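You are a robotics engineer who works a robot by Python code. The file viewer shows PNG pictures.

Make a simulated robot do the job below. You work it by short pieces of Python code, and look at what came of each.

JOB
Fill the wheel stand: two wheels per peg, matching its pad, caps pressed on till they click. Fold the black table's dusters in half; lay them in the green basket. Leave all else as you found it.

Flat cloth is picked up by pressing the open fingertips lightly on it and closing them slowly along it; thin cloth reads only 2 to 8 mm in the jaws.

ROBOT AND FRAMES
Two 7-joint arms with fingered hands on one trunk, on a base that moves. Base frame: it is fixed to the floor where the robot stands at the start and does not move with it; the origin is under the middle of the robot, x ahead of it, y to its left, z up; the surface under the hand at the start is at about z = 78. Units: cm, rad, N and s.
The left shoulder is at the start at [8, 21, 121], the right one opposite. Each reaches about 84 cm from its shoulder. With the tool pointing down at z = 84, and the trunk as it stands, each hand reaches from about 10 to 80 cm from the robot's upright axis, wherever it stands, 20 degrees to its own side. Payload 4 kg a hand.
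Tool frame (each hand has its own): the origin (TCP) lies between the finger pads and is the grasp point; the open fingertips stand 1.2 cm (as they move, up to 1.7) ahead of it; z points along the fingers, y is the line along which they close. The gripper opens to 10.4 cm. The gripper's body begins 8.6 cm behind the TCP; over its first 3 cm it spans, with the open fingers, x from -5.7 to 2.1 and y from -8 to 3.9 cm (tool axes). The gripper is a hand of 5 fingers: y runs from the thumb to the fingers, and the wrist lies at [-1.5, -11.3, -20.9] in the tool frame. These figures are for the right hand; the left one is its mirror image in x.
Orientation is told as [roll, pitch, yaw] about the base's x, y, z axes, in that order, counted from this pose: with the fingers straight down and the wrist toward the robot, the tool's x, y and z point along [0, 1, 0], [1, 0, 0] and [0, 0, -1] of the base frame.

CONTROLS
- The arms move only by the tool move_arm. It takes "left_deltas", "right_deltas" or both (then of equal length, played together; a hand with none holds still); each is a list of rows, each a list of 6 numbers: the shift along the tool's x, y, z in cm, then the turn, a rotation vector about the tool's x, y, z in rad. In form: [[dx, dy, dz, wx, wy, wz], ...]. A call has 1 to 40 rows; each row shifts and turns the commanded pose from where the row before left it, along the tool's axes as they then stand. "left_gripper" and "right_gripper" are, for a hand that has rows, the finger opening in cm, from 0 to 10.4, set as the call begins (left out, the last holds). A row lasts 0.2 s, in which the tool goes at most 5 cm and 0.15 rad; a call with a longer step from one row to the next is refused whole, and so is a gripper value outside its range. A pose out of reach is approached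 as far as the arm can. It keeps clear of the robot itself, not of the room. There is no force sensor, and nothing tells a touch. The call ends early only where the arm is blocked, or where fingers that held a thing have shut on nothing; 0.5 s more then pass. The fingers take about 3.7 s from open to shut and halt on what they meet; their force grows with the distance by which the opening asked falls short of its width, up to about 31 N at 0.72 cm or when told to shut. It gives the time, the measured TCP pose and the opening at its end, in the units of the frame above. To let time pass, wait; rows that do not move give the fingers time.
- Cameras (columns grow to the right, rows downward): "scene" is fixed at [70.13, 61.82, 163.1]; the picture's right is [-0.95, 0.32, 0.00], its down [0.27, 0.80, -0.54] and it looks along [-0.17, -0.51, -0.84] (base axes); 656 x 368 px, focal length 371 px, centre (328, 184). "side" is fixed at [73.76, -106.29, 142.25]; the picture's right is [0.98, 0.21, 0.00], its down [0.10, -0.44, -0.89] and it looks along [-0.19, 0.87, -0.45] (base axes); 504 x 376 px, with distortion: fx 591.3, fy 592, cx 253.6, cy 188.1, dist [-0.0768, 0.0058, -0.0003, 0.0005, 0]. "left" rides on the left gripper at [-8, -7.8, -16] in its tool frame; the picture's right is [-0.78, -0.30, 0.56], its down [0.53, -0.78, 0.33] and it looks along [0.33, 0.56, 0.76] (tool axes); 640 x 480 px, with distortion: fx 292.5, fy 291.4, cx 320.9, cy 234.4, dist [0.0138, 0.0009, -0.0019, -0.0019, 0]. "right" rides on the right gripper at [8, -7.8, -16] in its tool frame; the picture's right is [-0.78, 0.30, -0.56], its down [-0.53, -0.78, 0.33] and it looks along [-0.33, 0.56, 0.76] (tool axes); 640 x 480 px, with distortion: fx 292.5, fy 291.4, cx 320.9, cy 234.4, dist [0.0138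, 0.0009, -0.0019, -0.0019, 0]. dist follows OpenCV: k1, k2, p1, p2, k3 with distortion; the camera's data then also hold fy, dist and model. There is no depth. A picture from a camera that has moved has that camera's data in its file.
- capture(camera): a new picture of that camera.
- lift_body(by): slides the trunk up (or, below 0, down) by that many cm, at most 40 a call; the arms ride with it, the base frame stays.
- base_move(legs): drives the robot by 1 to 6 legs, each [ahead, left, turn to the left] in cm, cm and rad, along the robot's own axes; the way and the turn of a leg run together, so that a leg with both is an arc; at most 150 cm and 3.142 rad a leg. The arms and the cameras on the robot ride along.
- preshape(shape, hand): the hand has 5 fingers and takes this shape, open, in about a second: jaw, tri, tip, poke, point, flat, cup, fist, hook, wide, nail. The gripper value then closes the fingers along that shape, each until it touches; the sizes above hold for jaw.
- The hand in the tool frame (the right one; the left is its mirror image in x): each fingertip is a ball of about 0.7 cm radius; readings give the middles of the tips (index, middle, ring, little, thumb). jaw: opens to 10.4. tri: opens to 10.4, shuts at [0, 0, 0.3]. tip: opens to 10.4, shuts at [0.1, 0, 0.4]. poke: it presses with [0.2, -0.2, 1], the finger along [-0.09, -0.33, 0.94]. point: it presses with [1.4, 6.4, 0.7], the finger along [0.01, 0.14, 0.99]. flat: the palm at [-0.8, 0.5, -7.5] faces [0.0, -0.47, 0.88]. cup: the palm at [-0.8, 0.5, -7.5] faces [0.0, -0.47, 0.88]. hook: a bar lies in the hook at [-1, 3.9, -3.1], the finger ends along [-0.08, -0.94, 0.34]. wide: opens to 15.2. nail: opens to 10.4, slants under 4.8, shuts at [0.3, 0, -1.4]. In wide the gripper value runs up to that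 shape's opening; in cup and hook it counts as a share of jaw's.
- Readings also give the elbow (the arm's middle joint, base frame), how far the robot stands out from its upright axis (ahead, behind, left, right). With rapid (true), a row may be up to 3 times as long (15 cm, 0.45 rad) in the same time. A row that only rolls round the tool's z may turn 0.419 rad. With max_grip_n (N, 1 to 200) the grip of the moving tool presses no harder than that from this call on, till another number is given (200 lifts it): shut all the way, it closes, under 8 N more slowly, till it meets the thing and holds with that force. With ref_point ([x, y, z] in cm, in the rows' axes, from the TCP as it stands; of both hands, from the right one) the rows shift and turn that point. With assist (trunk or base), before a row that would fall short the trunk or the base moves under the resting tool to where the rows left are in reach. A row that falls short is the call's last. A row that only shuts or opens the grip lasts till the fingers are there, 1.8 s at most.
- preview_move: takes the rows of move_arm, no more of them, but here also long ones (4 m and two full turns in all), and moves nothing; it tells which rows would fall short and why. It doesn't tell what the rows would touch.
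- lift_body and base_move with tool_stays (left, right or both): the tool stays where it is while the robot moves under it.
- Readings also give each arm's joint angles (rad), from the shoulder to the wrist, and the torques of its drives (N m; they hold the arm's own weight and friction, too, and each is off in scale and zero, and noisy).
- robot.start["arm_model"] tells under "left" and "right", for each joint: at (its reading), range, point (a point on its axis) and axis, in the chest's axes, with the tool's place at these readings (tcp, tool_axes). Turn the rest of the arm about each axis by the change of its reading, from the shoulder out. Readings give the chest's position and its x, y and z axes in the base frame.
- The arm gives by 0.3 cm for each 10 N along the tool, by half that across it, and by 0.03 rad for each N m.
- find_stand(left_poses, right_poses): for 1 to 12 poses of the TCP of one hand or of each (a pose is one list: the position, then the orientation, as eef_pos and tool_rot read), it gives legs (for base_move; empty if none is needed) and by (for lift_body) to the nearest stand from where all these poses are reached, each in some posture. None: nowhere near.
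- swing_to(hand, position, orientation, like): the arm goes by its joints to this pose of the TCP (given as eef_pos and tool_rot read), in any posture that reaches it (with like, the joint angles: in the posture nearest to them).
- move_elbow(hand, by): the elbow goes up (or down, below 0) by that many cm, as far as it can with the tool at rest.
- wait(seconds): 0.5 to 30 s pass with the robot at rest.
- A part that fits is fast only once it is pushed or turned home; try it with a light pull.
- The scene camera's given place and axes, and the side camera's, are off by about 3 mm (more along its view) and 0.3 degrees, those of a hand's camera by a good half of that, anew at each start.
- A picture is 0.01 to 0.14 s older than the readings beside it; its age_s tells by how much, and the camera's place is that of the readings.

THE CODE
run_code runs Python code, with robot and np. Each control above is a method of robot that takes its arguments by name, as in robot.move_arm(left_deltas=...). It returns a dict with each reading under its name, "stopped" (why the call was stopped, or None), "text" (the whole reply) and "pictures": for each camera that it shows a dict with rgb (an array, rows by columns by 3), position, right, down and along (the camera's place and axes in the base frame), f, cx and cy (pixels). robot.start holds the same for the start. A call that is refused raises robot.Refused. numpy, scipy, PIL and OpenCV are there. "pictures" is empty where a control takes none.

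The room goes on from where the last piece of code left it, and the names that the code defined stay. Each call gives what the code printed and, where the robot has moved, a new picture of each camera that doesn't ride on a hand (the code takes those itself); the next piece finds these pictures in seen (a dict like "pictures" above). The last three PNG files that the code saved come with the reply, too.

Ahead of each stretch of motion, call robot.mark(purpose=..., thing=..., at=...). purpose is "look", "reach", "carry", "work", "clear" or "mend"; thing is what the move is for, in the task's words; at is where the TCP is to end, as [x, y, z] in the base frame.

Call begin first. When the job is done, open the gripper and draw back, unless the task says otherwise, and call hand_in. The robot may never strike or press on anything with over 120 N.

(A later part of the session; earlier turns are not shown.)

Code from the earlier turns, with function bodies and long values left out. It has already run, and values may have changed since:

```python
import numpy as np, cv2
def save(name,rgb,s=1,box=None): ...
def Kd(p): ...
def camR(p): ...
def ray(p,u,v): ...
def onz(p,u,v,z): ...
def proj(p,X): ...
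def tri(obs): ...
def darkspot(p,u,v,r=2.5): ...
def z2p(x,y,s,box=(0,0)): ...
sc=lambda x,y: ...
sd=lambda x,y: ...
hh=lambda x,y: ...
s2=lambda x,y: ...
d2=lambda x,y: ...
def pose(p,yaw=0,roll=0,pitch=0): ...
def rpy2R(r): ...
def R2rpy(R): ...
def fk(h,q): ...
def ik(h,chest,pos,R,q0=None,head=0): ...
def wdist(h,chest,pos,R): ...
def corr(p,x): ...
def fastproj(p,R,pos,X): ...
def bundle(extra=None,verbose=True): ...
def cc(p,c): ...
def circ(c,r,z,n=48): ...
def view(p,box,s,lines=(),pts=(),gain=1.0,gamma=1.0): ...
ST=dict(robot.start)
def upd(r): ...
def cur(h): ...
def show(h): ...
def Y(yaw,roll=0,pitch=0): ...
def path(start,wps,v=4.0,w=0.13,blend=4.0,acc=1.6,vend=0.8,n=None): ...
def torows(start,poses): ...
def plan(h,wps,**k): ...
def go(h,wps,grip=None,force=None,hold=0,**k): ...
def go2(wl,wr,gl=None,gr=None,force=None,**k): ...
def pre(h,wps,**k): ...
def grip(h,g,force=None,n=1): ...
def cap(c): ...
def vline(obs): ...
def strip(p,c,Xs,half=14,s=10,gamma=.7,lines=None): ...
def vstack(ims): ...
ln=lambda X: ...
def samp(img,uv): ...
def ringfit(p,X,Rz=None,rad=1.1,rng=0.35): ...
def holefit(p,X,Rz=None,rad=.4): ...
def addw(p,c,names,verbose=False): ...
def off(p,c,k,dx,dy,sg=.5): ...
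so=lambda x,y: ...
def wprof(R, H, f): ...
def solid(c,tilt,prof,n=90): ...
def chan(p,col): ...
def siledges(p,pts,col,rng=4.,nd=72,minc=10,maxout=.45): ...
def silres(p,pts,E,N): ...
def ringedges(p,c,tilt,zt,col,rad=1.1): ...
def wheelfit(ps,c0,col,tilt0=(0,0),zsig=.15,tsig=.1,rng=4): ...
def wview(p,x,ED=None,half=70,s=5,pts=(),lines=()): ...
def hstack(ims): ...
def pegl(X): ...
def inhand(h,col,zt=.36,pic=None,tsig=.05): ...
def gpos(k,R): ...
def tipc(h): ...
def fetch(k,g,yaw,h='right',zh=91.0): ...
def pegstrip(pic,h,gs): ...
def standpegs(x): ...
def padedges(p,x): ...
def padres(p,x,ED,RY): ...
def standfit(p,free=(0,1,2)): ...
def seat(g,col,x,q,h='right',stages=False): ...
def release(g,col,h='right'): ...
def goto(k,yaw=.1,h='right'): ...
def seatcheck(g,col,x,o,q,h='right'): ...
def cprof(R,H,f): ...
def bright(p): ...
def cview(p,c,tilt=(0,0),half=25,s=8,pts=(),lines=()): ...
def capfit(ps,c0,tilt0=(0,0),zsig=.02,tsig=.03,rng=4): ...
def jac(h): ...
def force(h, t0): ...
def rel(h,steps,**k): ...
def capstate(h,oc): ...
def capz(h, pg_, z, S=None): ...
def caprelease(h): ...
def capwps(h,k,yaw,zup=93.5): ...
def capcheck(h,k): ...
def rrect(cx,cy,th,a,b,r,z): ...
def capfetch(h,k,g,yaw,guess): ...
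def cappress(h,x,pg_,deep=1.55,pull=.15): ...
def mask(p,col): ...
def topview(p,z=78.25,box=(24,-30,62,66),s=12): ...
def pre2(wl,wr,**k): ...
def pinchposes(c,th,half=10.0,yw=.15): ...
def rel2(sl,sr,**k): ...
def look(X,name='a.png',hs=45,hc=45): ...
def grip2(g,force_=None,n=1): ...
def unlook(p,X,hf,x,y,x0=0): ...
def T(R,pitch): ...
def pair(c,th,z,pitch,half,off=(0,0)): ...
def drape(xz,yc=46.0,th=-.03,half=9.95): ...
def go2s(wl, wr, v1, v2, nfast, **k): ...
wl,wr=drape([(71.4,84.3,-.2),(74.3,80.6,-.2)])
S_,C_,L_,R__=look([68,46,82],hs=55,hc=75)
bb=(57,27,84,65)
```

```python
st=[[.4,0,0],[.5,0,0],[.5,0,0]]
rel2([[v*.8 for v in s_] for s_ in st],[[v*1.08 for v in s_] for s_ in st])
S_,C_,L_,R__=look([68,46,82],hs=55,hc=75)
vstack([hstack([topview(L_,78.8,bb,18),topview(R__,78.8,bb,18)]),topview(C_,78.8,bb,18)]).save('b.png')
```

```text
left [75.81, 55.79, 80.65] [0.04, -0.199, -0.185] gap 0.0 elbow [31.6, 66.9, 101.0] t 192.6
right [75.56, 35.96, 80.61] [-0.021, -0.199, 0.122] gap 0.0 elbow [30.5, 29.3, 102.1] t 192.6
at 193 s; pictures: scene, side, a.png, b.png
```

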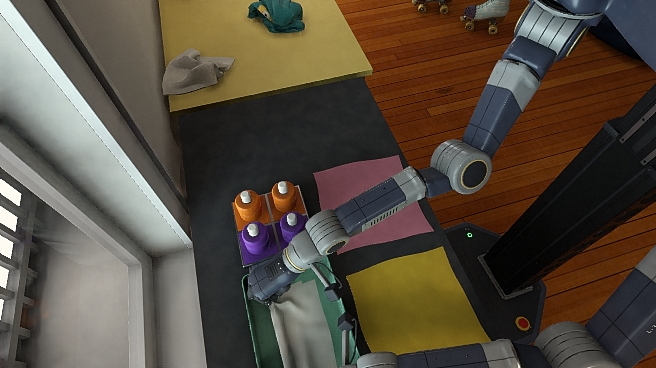

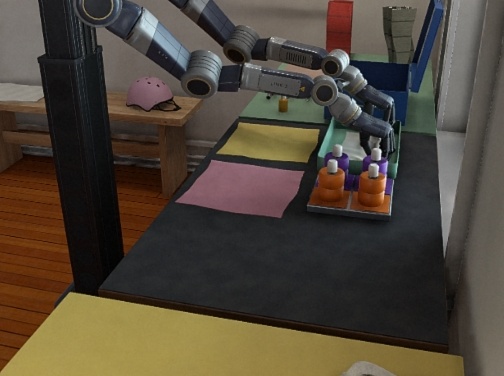

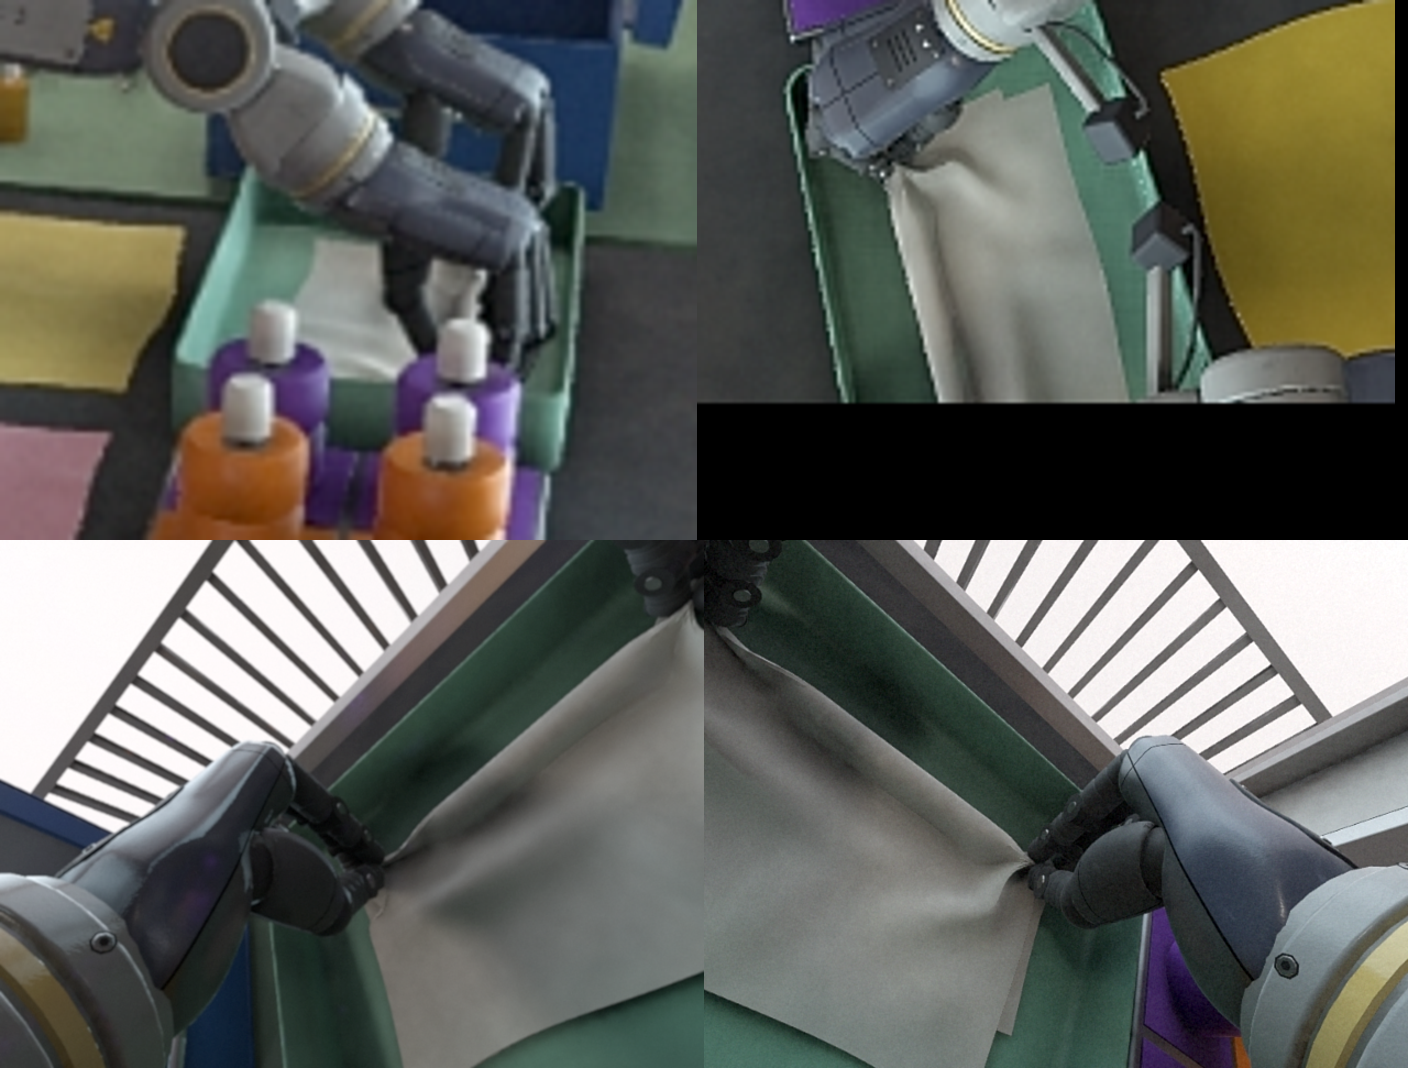

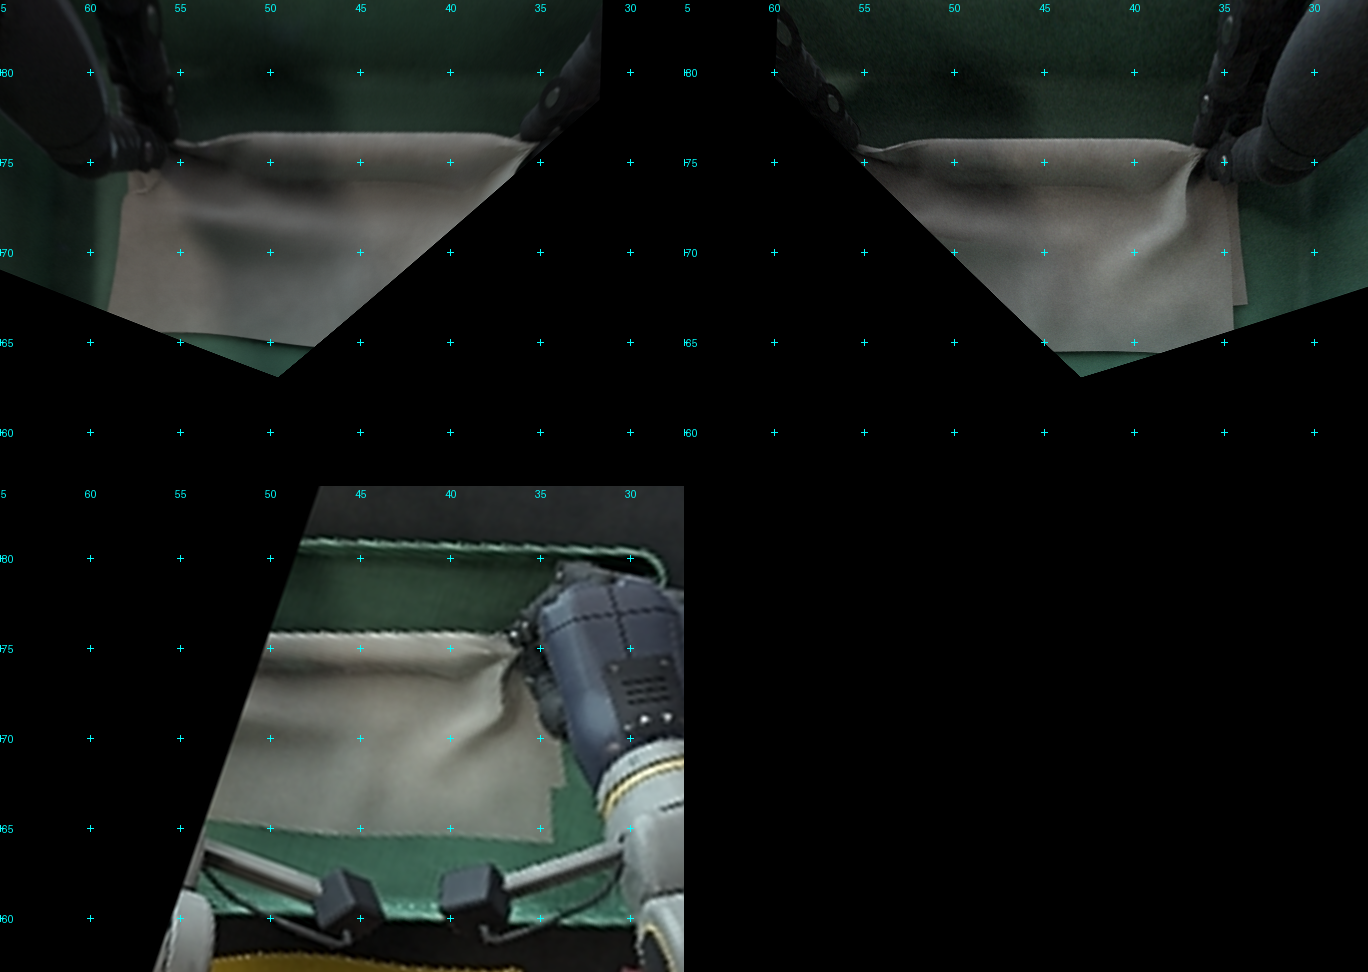

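```python
robot.mark(purpose='mend',thing='grey duster',at=[78,36,92])
wl,wr=drape([(75.8,86,-.25),(76.6,90.5,-.32),(78.3,92.0,-.35)])
wl[-1][0][0]+=.4; wr[-1][0][0]-=.1
go2s(wl,wr,1.8,1.8,1,blend=2)
S_,C_,L_,R__=look([76,46,86],hs=55,hc=75)
```

```text
left [79.03, 55.75, 92.08] [0.068, -0.342, -0.189] gap 0.0 elbow [33.1, 68.2, 103.2] t 194.8
right [77.84, 35.83, 91.96] [-0.042, -0.344, 0.126] gap 0.0 elbow [30.3, 31.1, 103.2] t 194.8
at 195 s; pictures: scene, side, a.png
```

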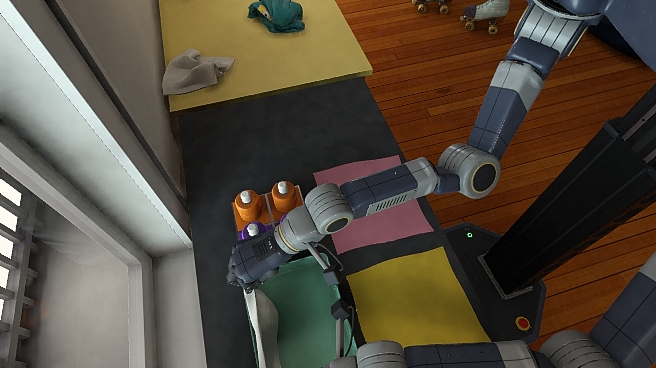

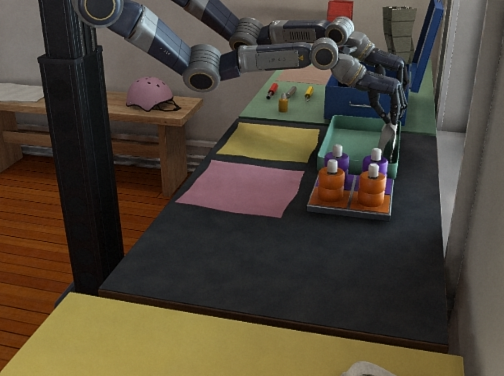

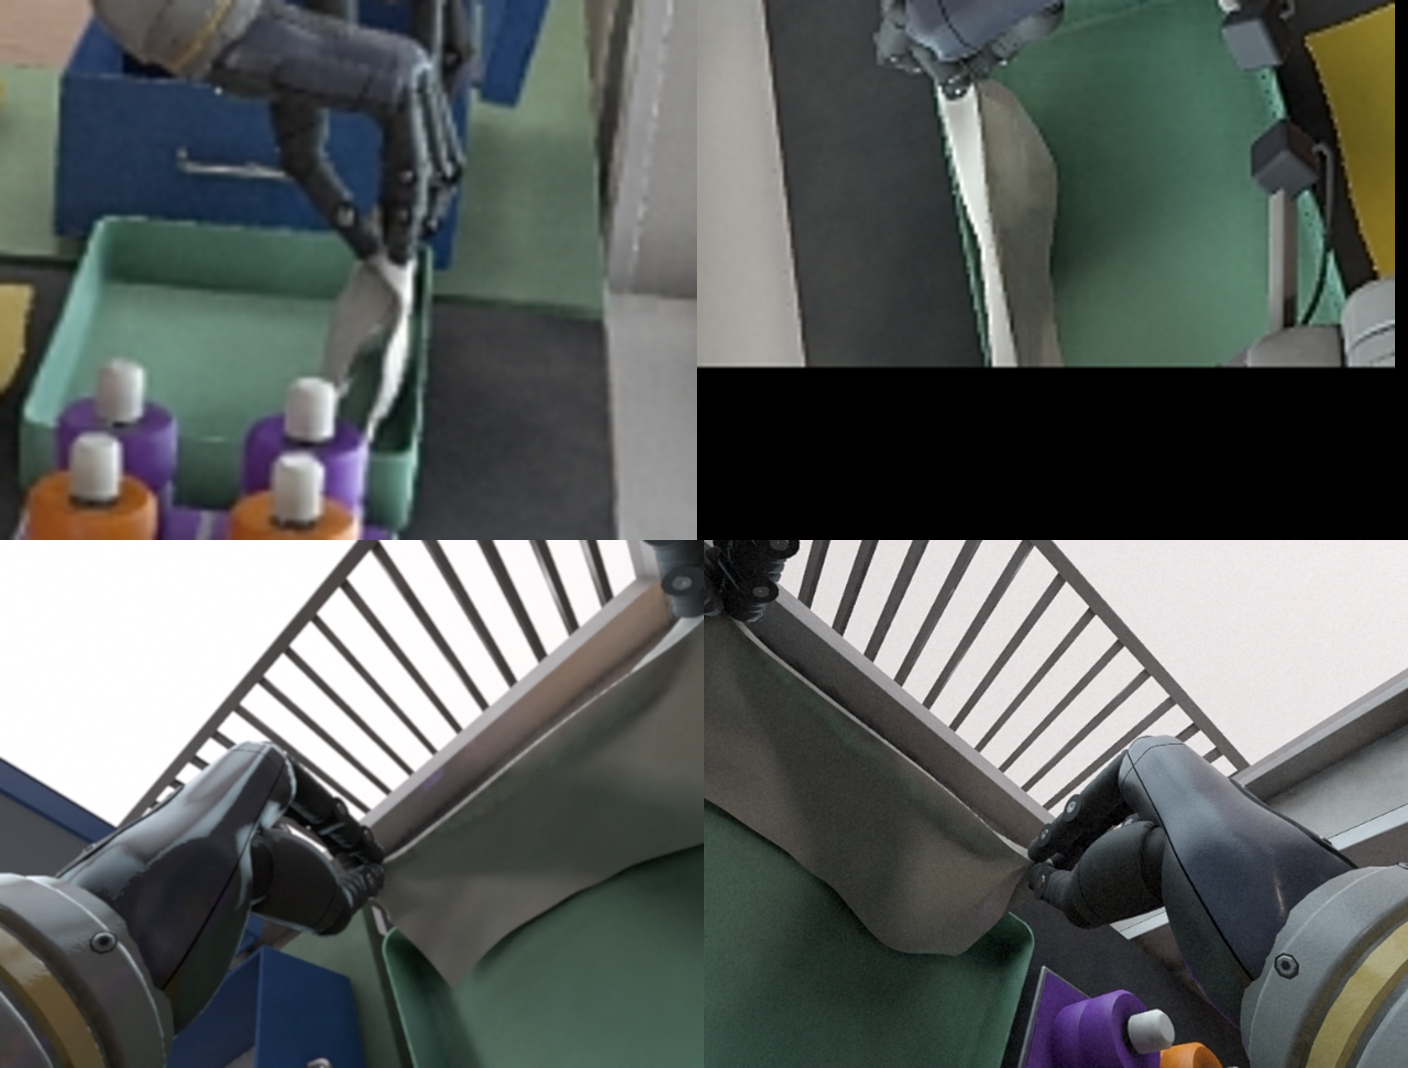

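```python
wl,wr=drape([(78.3,90.8,-.35),(74.3,90.3,-.3),(71.3,88.2,-.25)])
go2s(wl,wr,1.2,1.2,1,blend=1)
S_,C_,L_,R__=look([73,46,84],hs=55,hc=75)
```

```text
left [71.55, 55.96, 88.06] [0.045, -0.251, -0.185] gap 0.0 elbow [28.0, 69.6, 98.9] t 198.5
right [71.04, 36.02, 88.18] [-0.037, -0.251, 0.127] gap 0.0 elbow [25.4, 31.7, 99.4] t 198.5
at 199 s; pictures: scene, side, a.png
```

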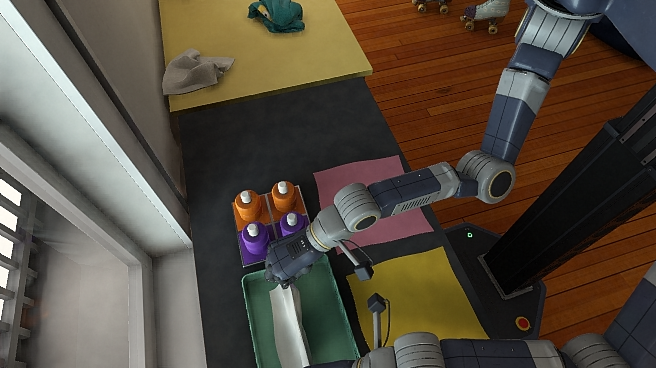

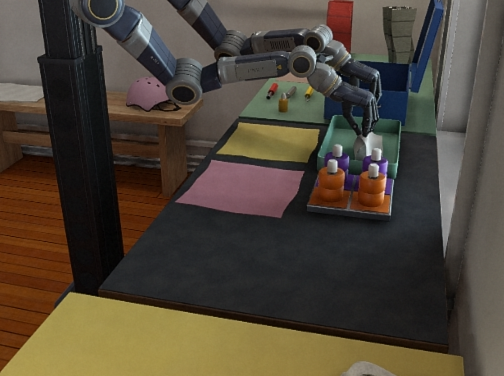

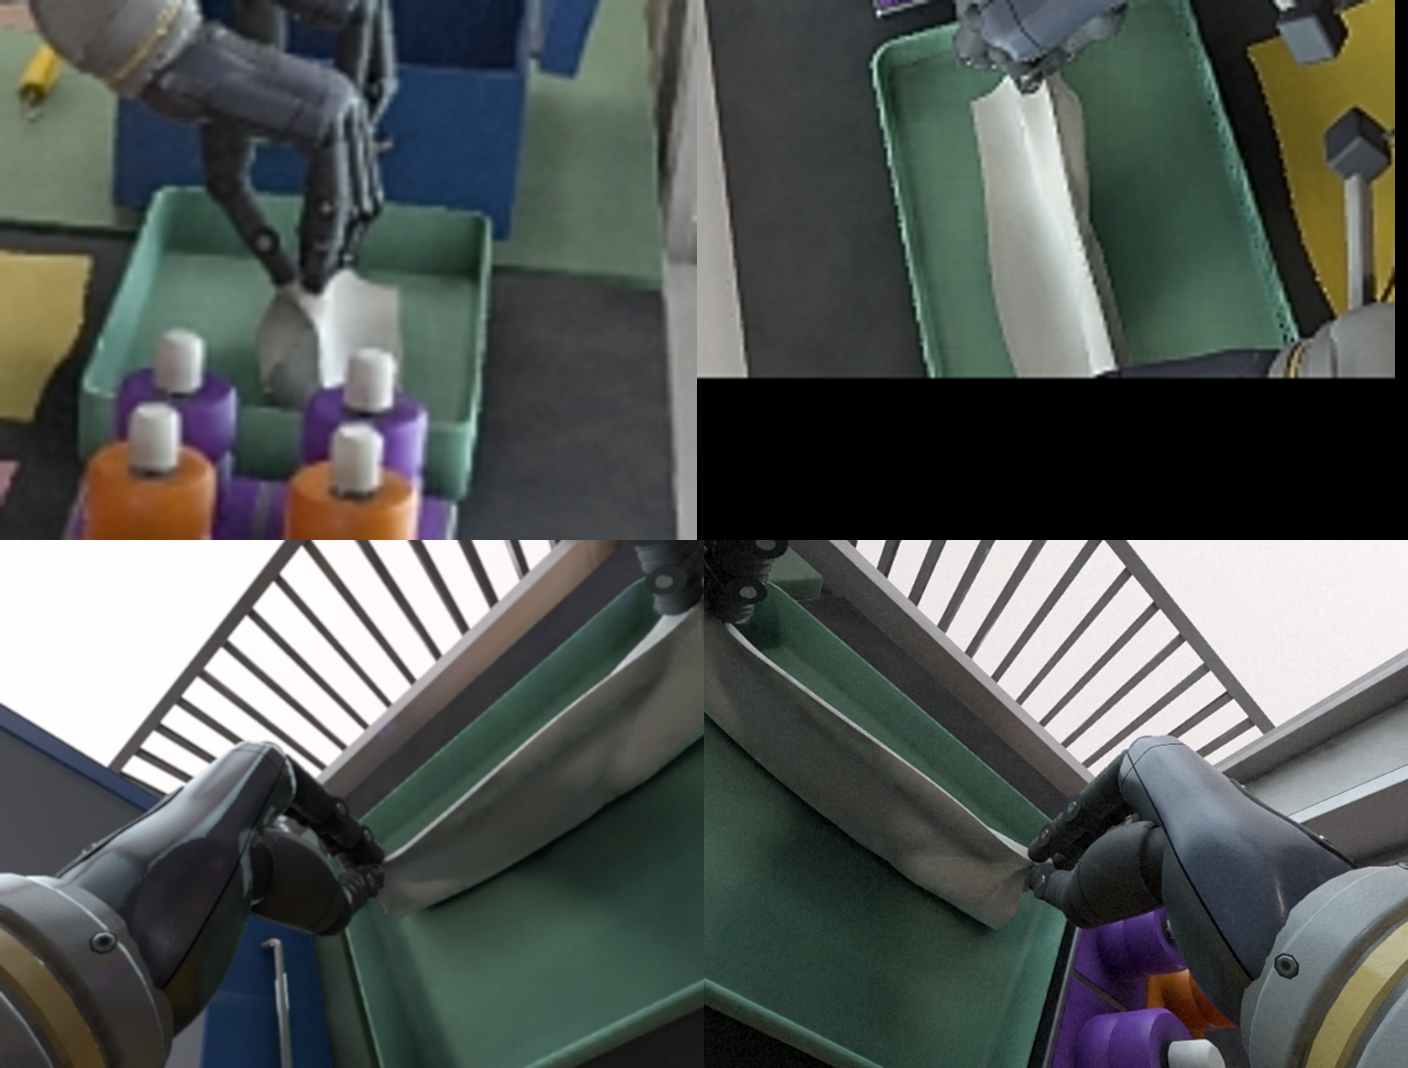

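```python
wl,wr=drape([(68.0,85.0,-.2),(65.7,80.8,-.15)])
go2s(wl,wr,1.3,1.3,1,blend=2)
S_,C_,L_,R__=look([70,46,82],hs=55,hc=75)
vstack([hstack([topview(L_,78.8,bb,18),topview(R__,78.8,bb,18)]),hstack([topview(C_,78.8,bb,18),topview(S_,78.8,bb,18)])]).save('b.png')
```

```text
left [66.02, 56.04, 80.9] [0.026, -0.147, -0.18] gap 0.0 elbow [23.6, 68.7, 95.7] t 201.0
right [65.4, 36.19, 80.77] [-0.019, -0.152, 0.122] gap 0.0 elbow [21.3, 30.1, 96.2] t 201.0
at 201 s; pictures: scene, side, a.png, b.png
```

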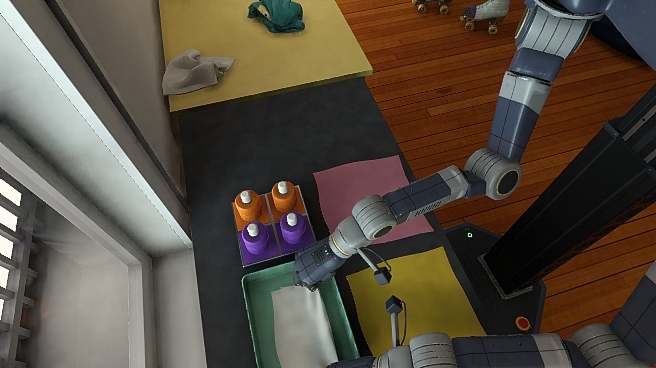

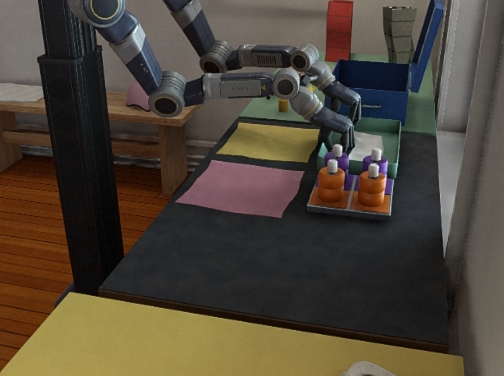

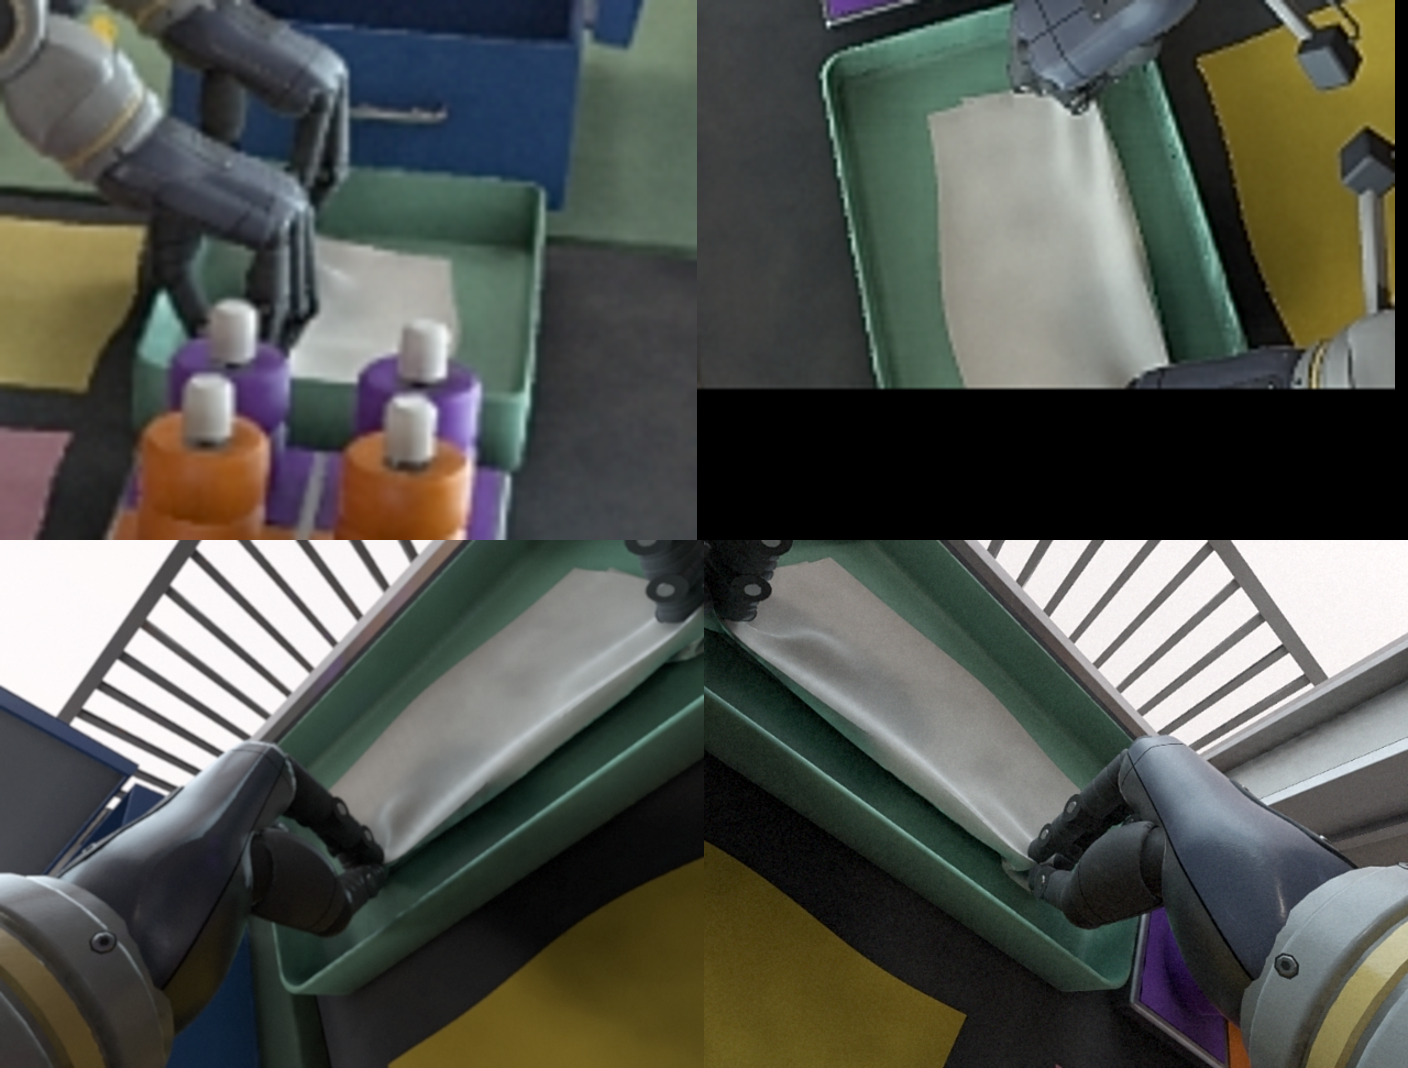

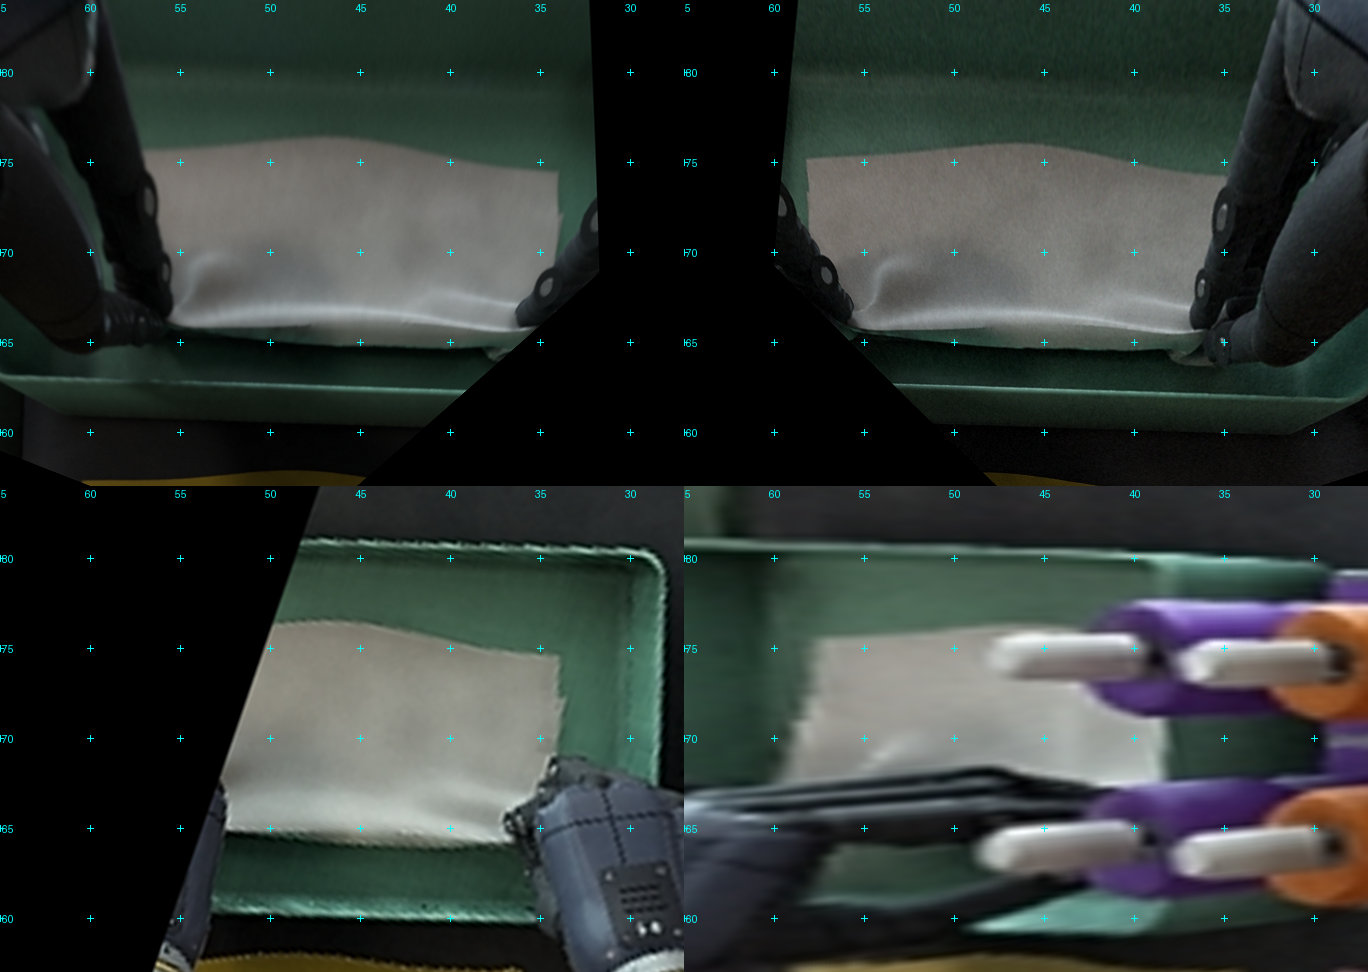

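```python
wl,wr=drape([(64.15,82.5,-.08)])
go2(wl,wr,v=.6,vend=.4)
S_,C_,L_,R__=look([70,46,82],hs=55,hc=75)
vstack([hstack([topview(L_,78.8,bb,18),topview(R__,78.8,bb,18)]),hstack([topview(C_,78.8,bb,18),topview(S_,78.8,bb,18)])]).save('b.png')
```

```text
left [64.42, 56.12, 82.46] [0.007, -0.072, -0.183] gap 0.0 elbow [24.1, 69.6, 96.3] t 202.2
right [63.86, 36.23, 82.54] [-0.009, -0.075, 0.119] gap 0.0 elbow [21.6, 30.7, 96.7] t 202.2
at 202 s; pictures: scene, side, a.png, b.png
```

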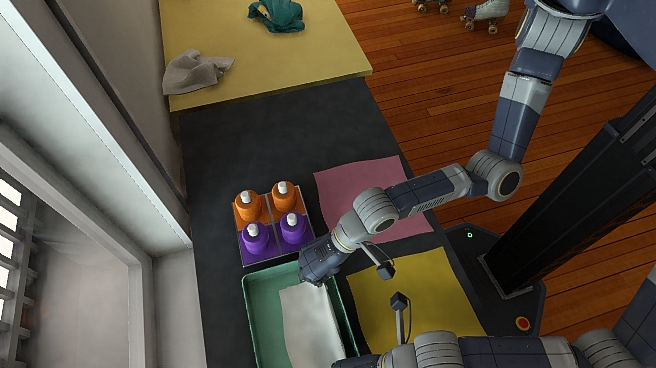

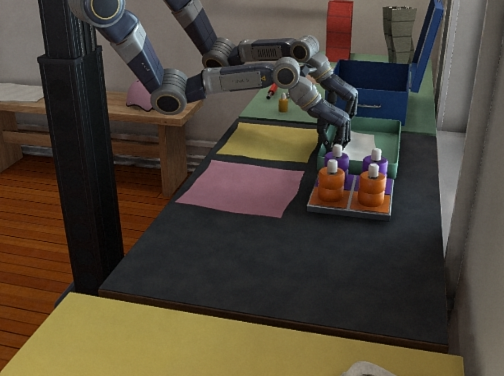

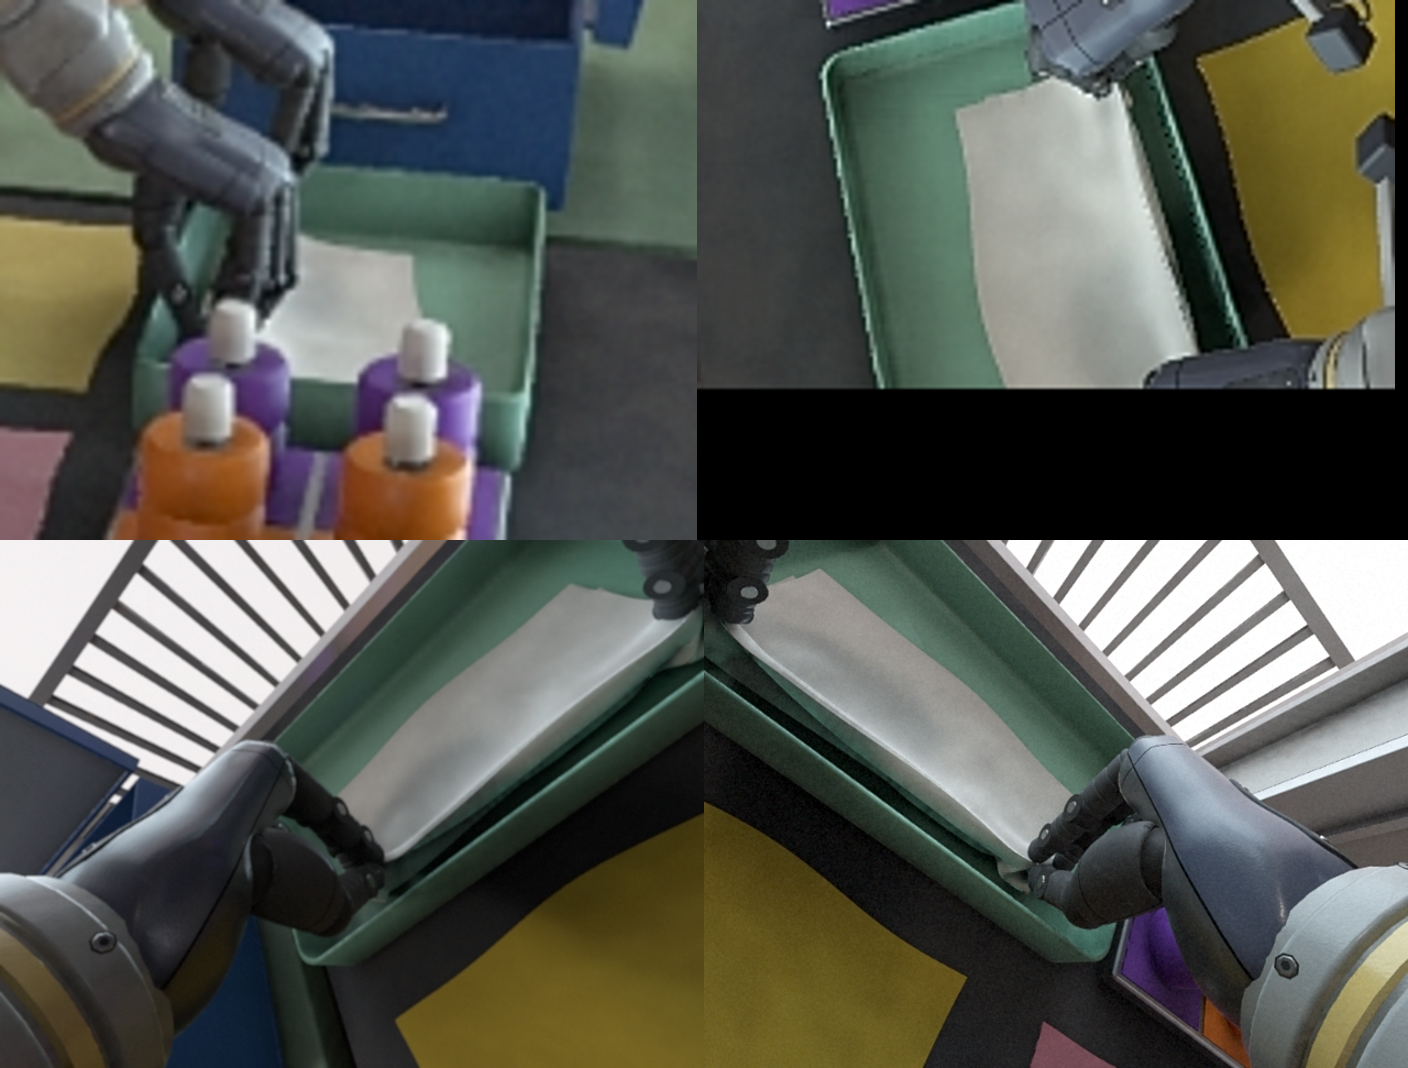

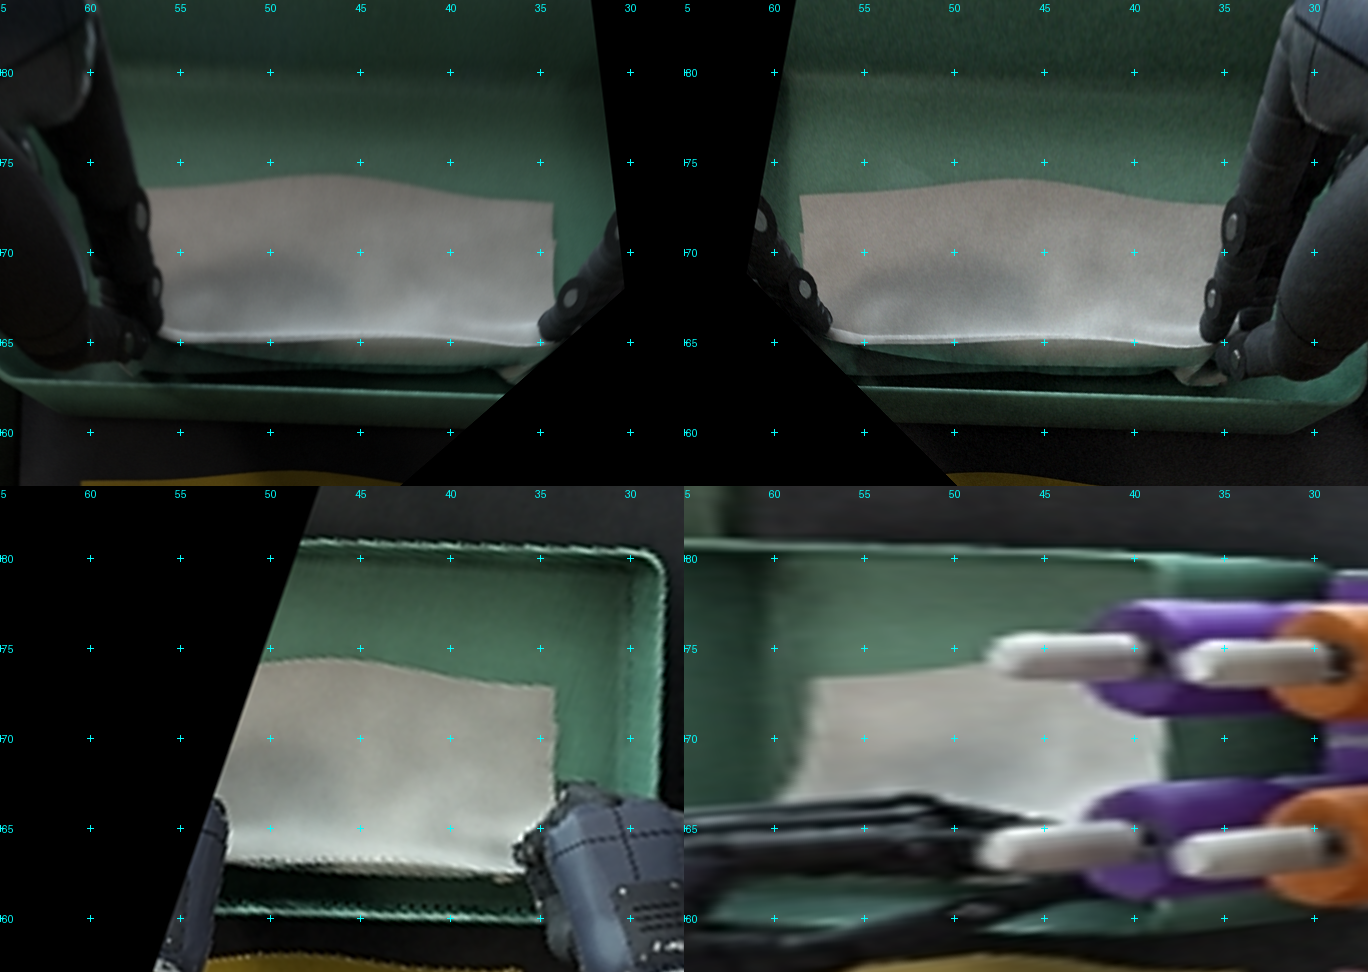

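```python
wl,wr=drape([(65.0,80.3,-.1),(67.0,80.1,-.12)])
go2(wl,wr,v=.8,vend=.4,blend=.8)
S_,C_,L_,R__=look([70,46,82],hs=55,hc=75)
vstack([hstack([topview(L_,78.8,bb,18),topview(R__,78.8,bb,18)]),hstack([topview(C_,78.8,bb,18),topview(S_,78.8,bb,18)])]).save('b.png')
```

```text
left [67.29, 56.09, 80.24] [0.026, -0.12, -0.183] gap 0.0 elbow [25.3, 69.0, 96.8] t 203.9
right [66.7, 36.18, 80.14] [-0.012, -0.115, 0.119] gap 0.0 elbow [23.2, 30.4, 97.2] t 203.9
at 204 s; pictures: scene, side, a.png, b.png
```

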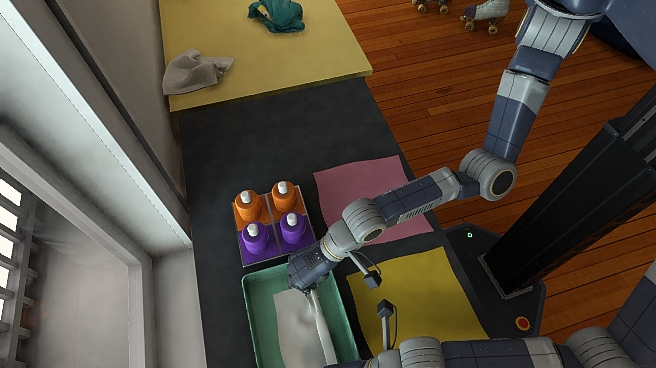

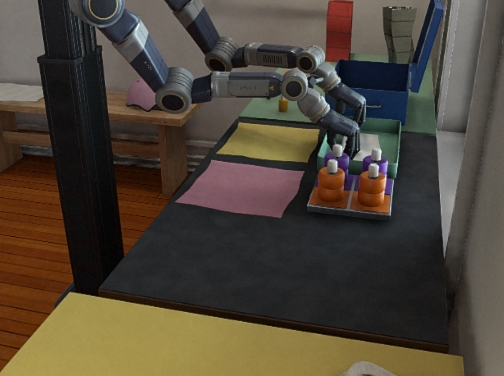

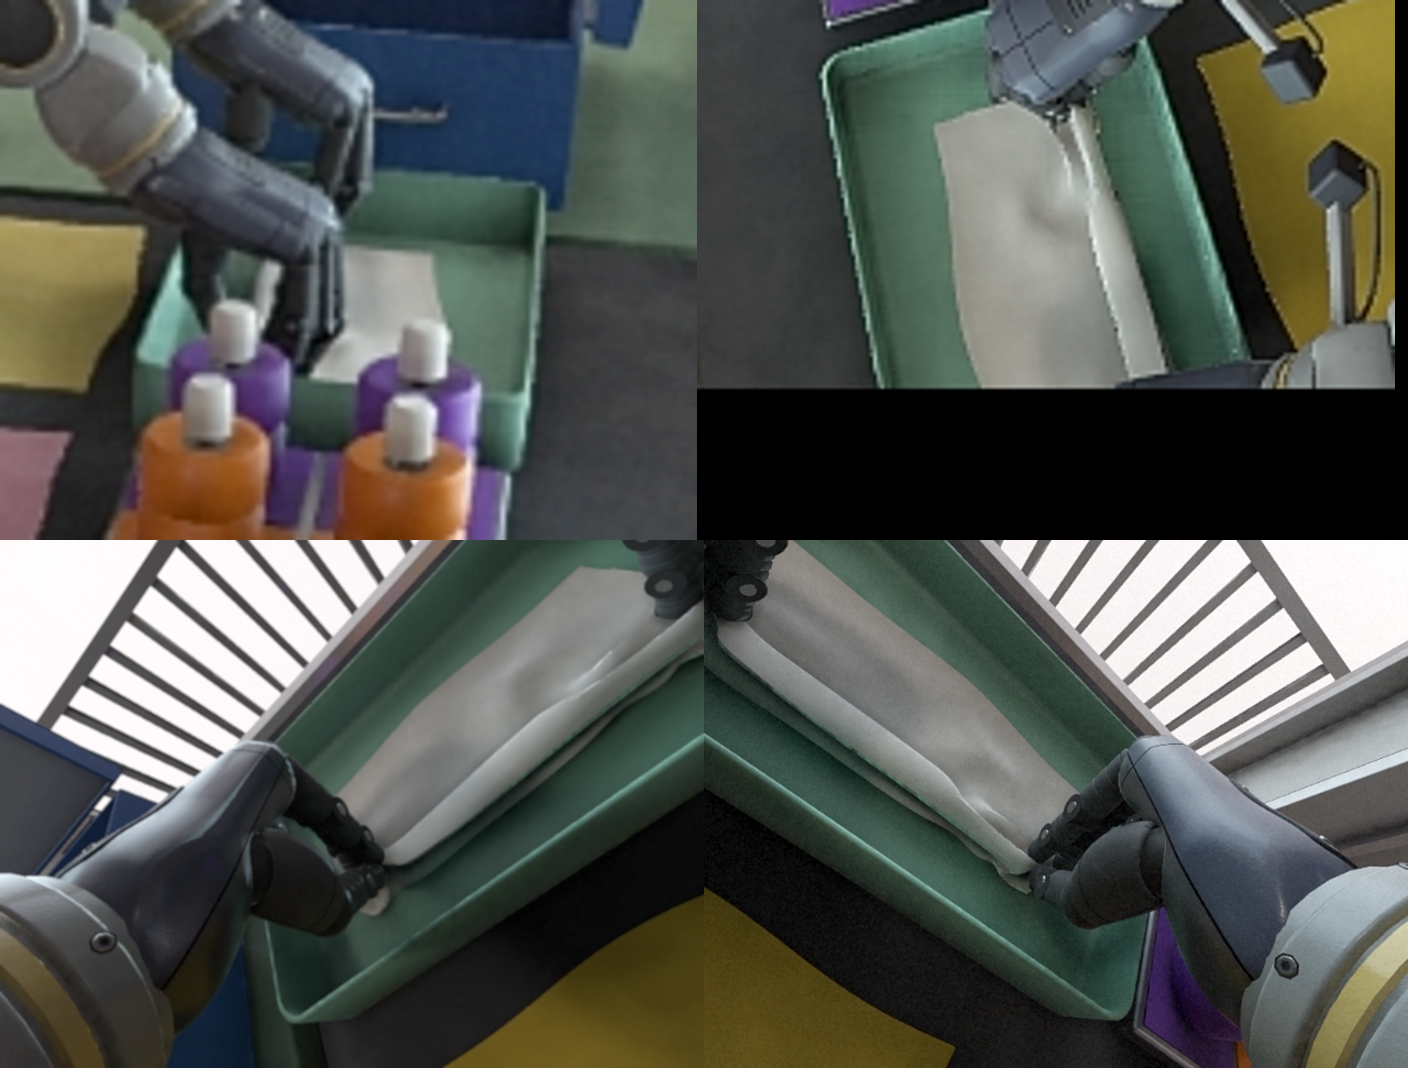

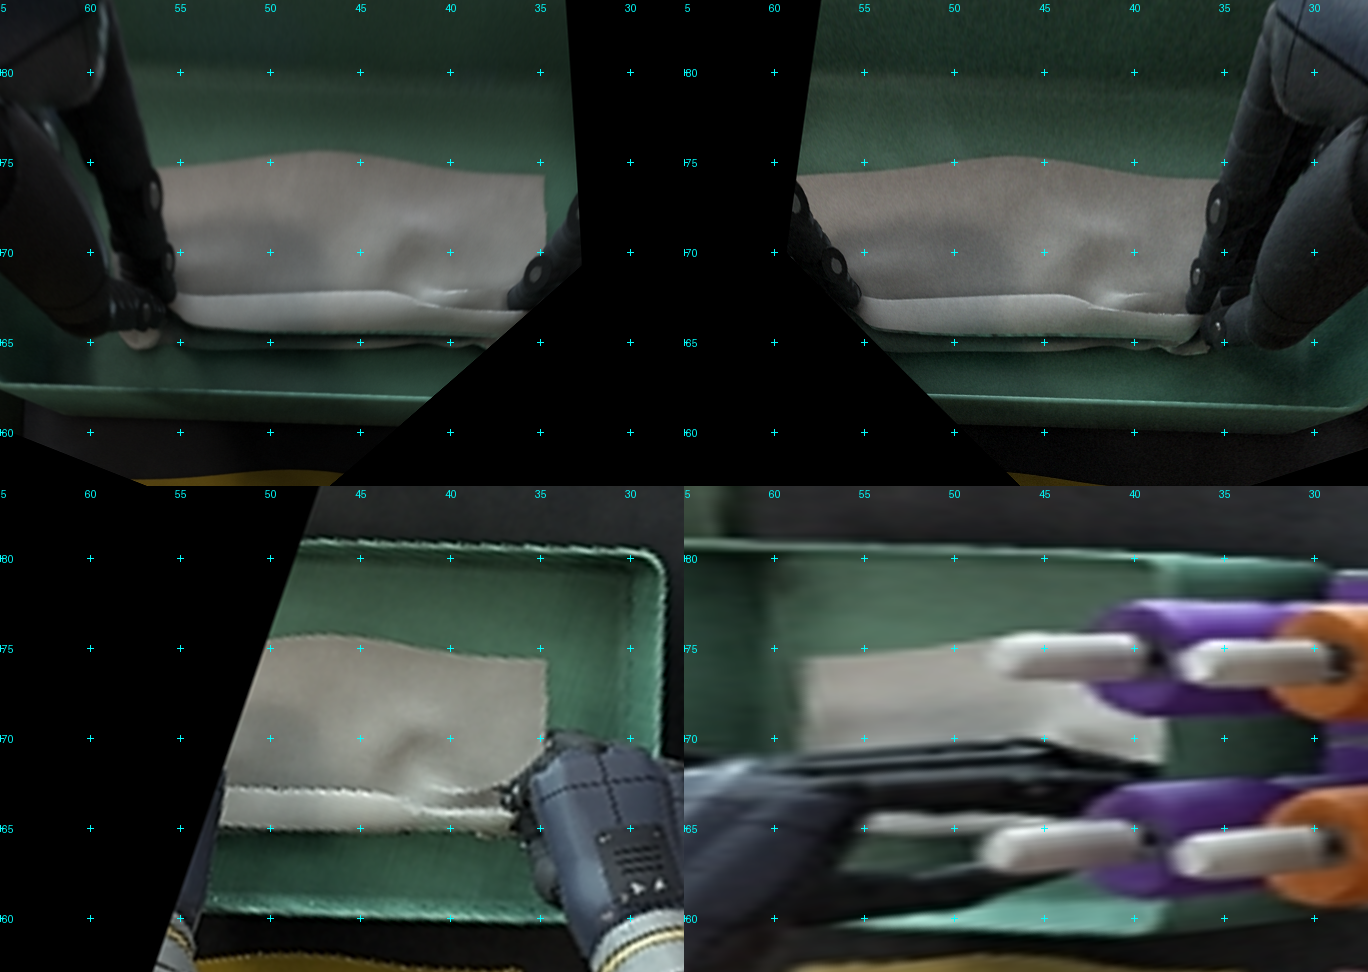

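```python
wl,wr=drape([(65.3,82.3,-.1)])
go2(wl,wr,v=.9,vend=.5)
robot.mark(purpose='clear',thing='grey duster',at=[65,36,92])
grip2(2.6)
S_,C_,L_,R__=look([70,46,82],hs=55,hc=75)
vstack([hstack([topview(L_,78.8,bb,18),topview(R__,78.8,bb,18)]),hstack([topview(C_,78.8,bb,18),topview(S_,78.8,bb,18)])]).save('b.png')
```

```text
left [65.58, 56.14, 82.24] [0.017, -0.105, -0.181] gap 0.0 elbow [24.4, 69.3, 96.4] t 205.6
right [64.98, 36.21, 82.23] [-0.01, -0.108, 0.126] gap 0.0 elbow [21.9, 30.8, 96.8] t 205.6
left [65.59, 56.13, 82.21] [0.017, -0.103, -0.181] gap 2.74 elbow [24.4, 69.3, 96.4] t 206.7
right [64.97, 36.15, 82.25] [-0.009, -0.108, 0.126] gap 2.77 elbow [21.9, 30.7, 96.8] t 206.7
[[-0.58, 2.01, 0.41], [1.07, 2.06, 0.45], [2.67, 2.04, 0.01], [4.34, 2.23, -1.23], [0.01, -2.18, 0.27]] [[0.64, 2.03, 0.4], [-1.07, 1.98, 0.42], [-2.69, 2.1, -0.08], [-4.25, 2.33, -1.3], [-0.04, -2.15, 0.19]]
at 207 s; pictures: scene, side, a.png, b.png
```

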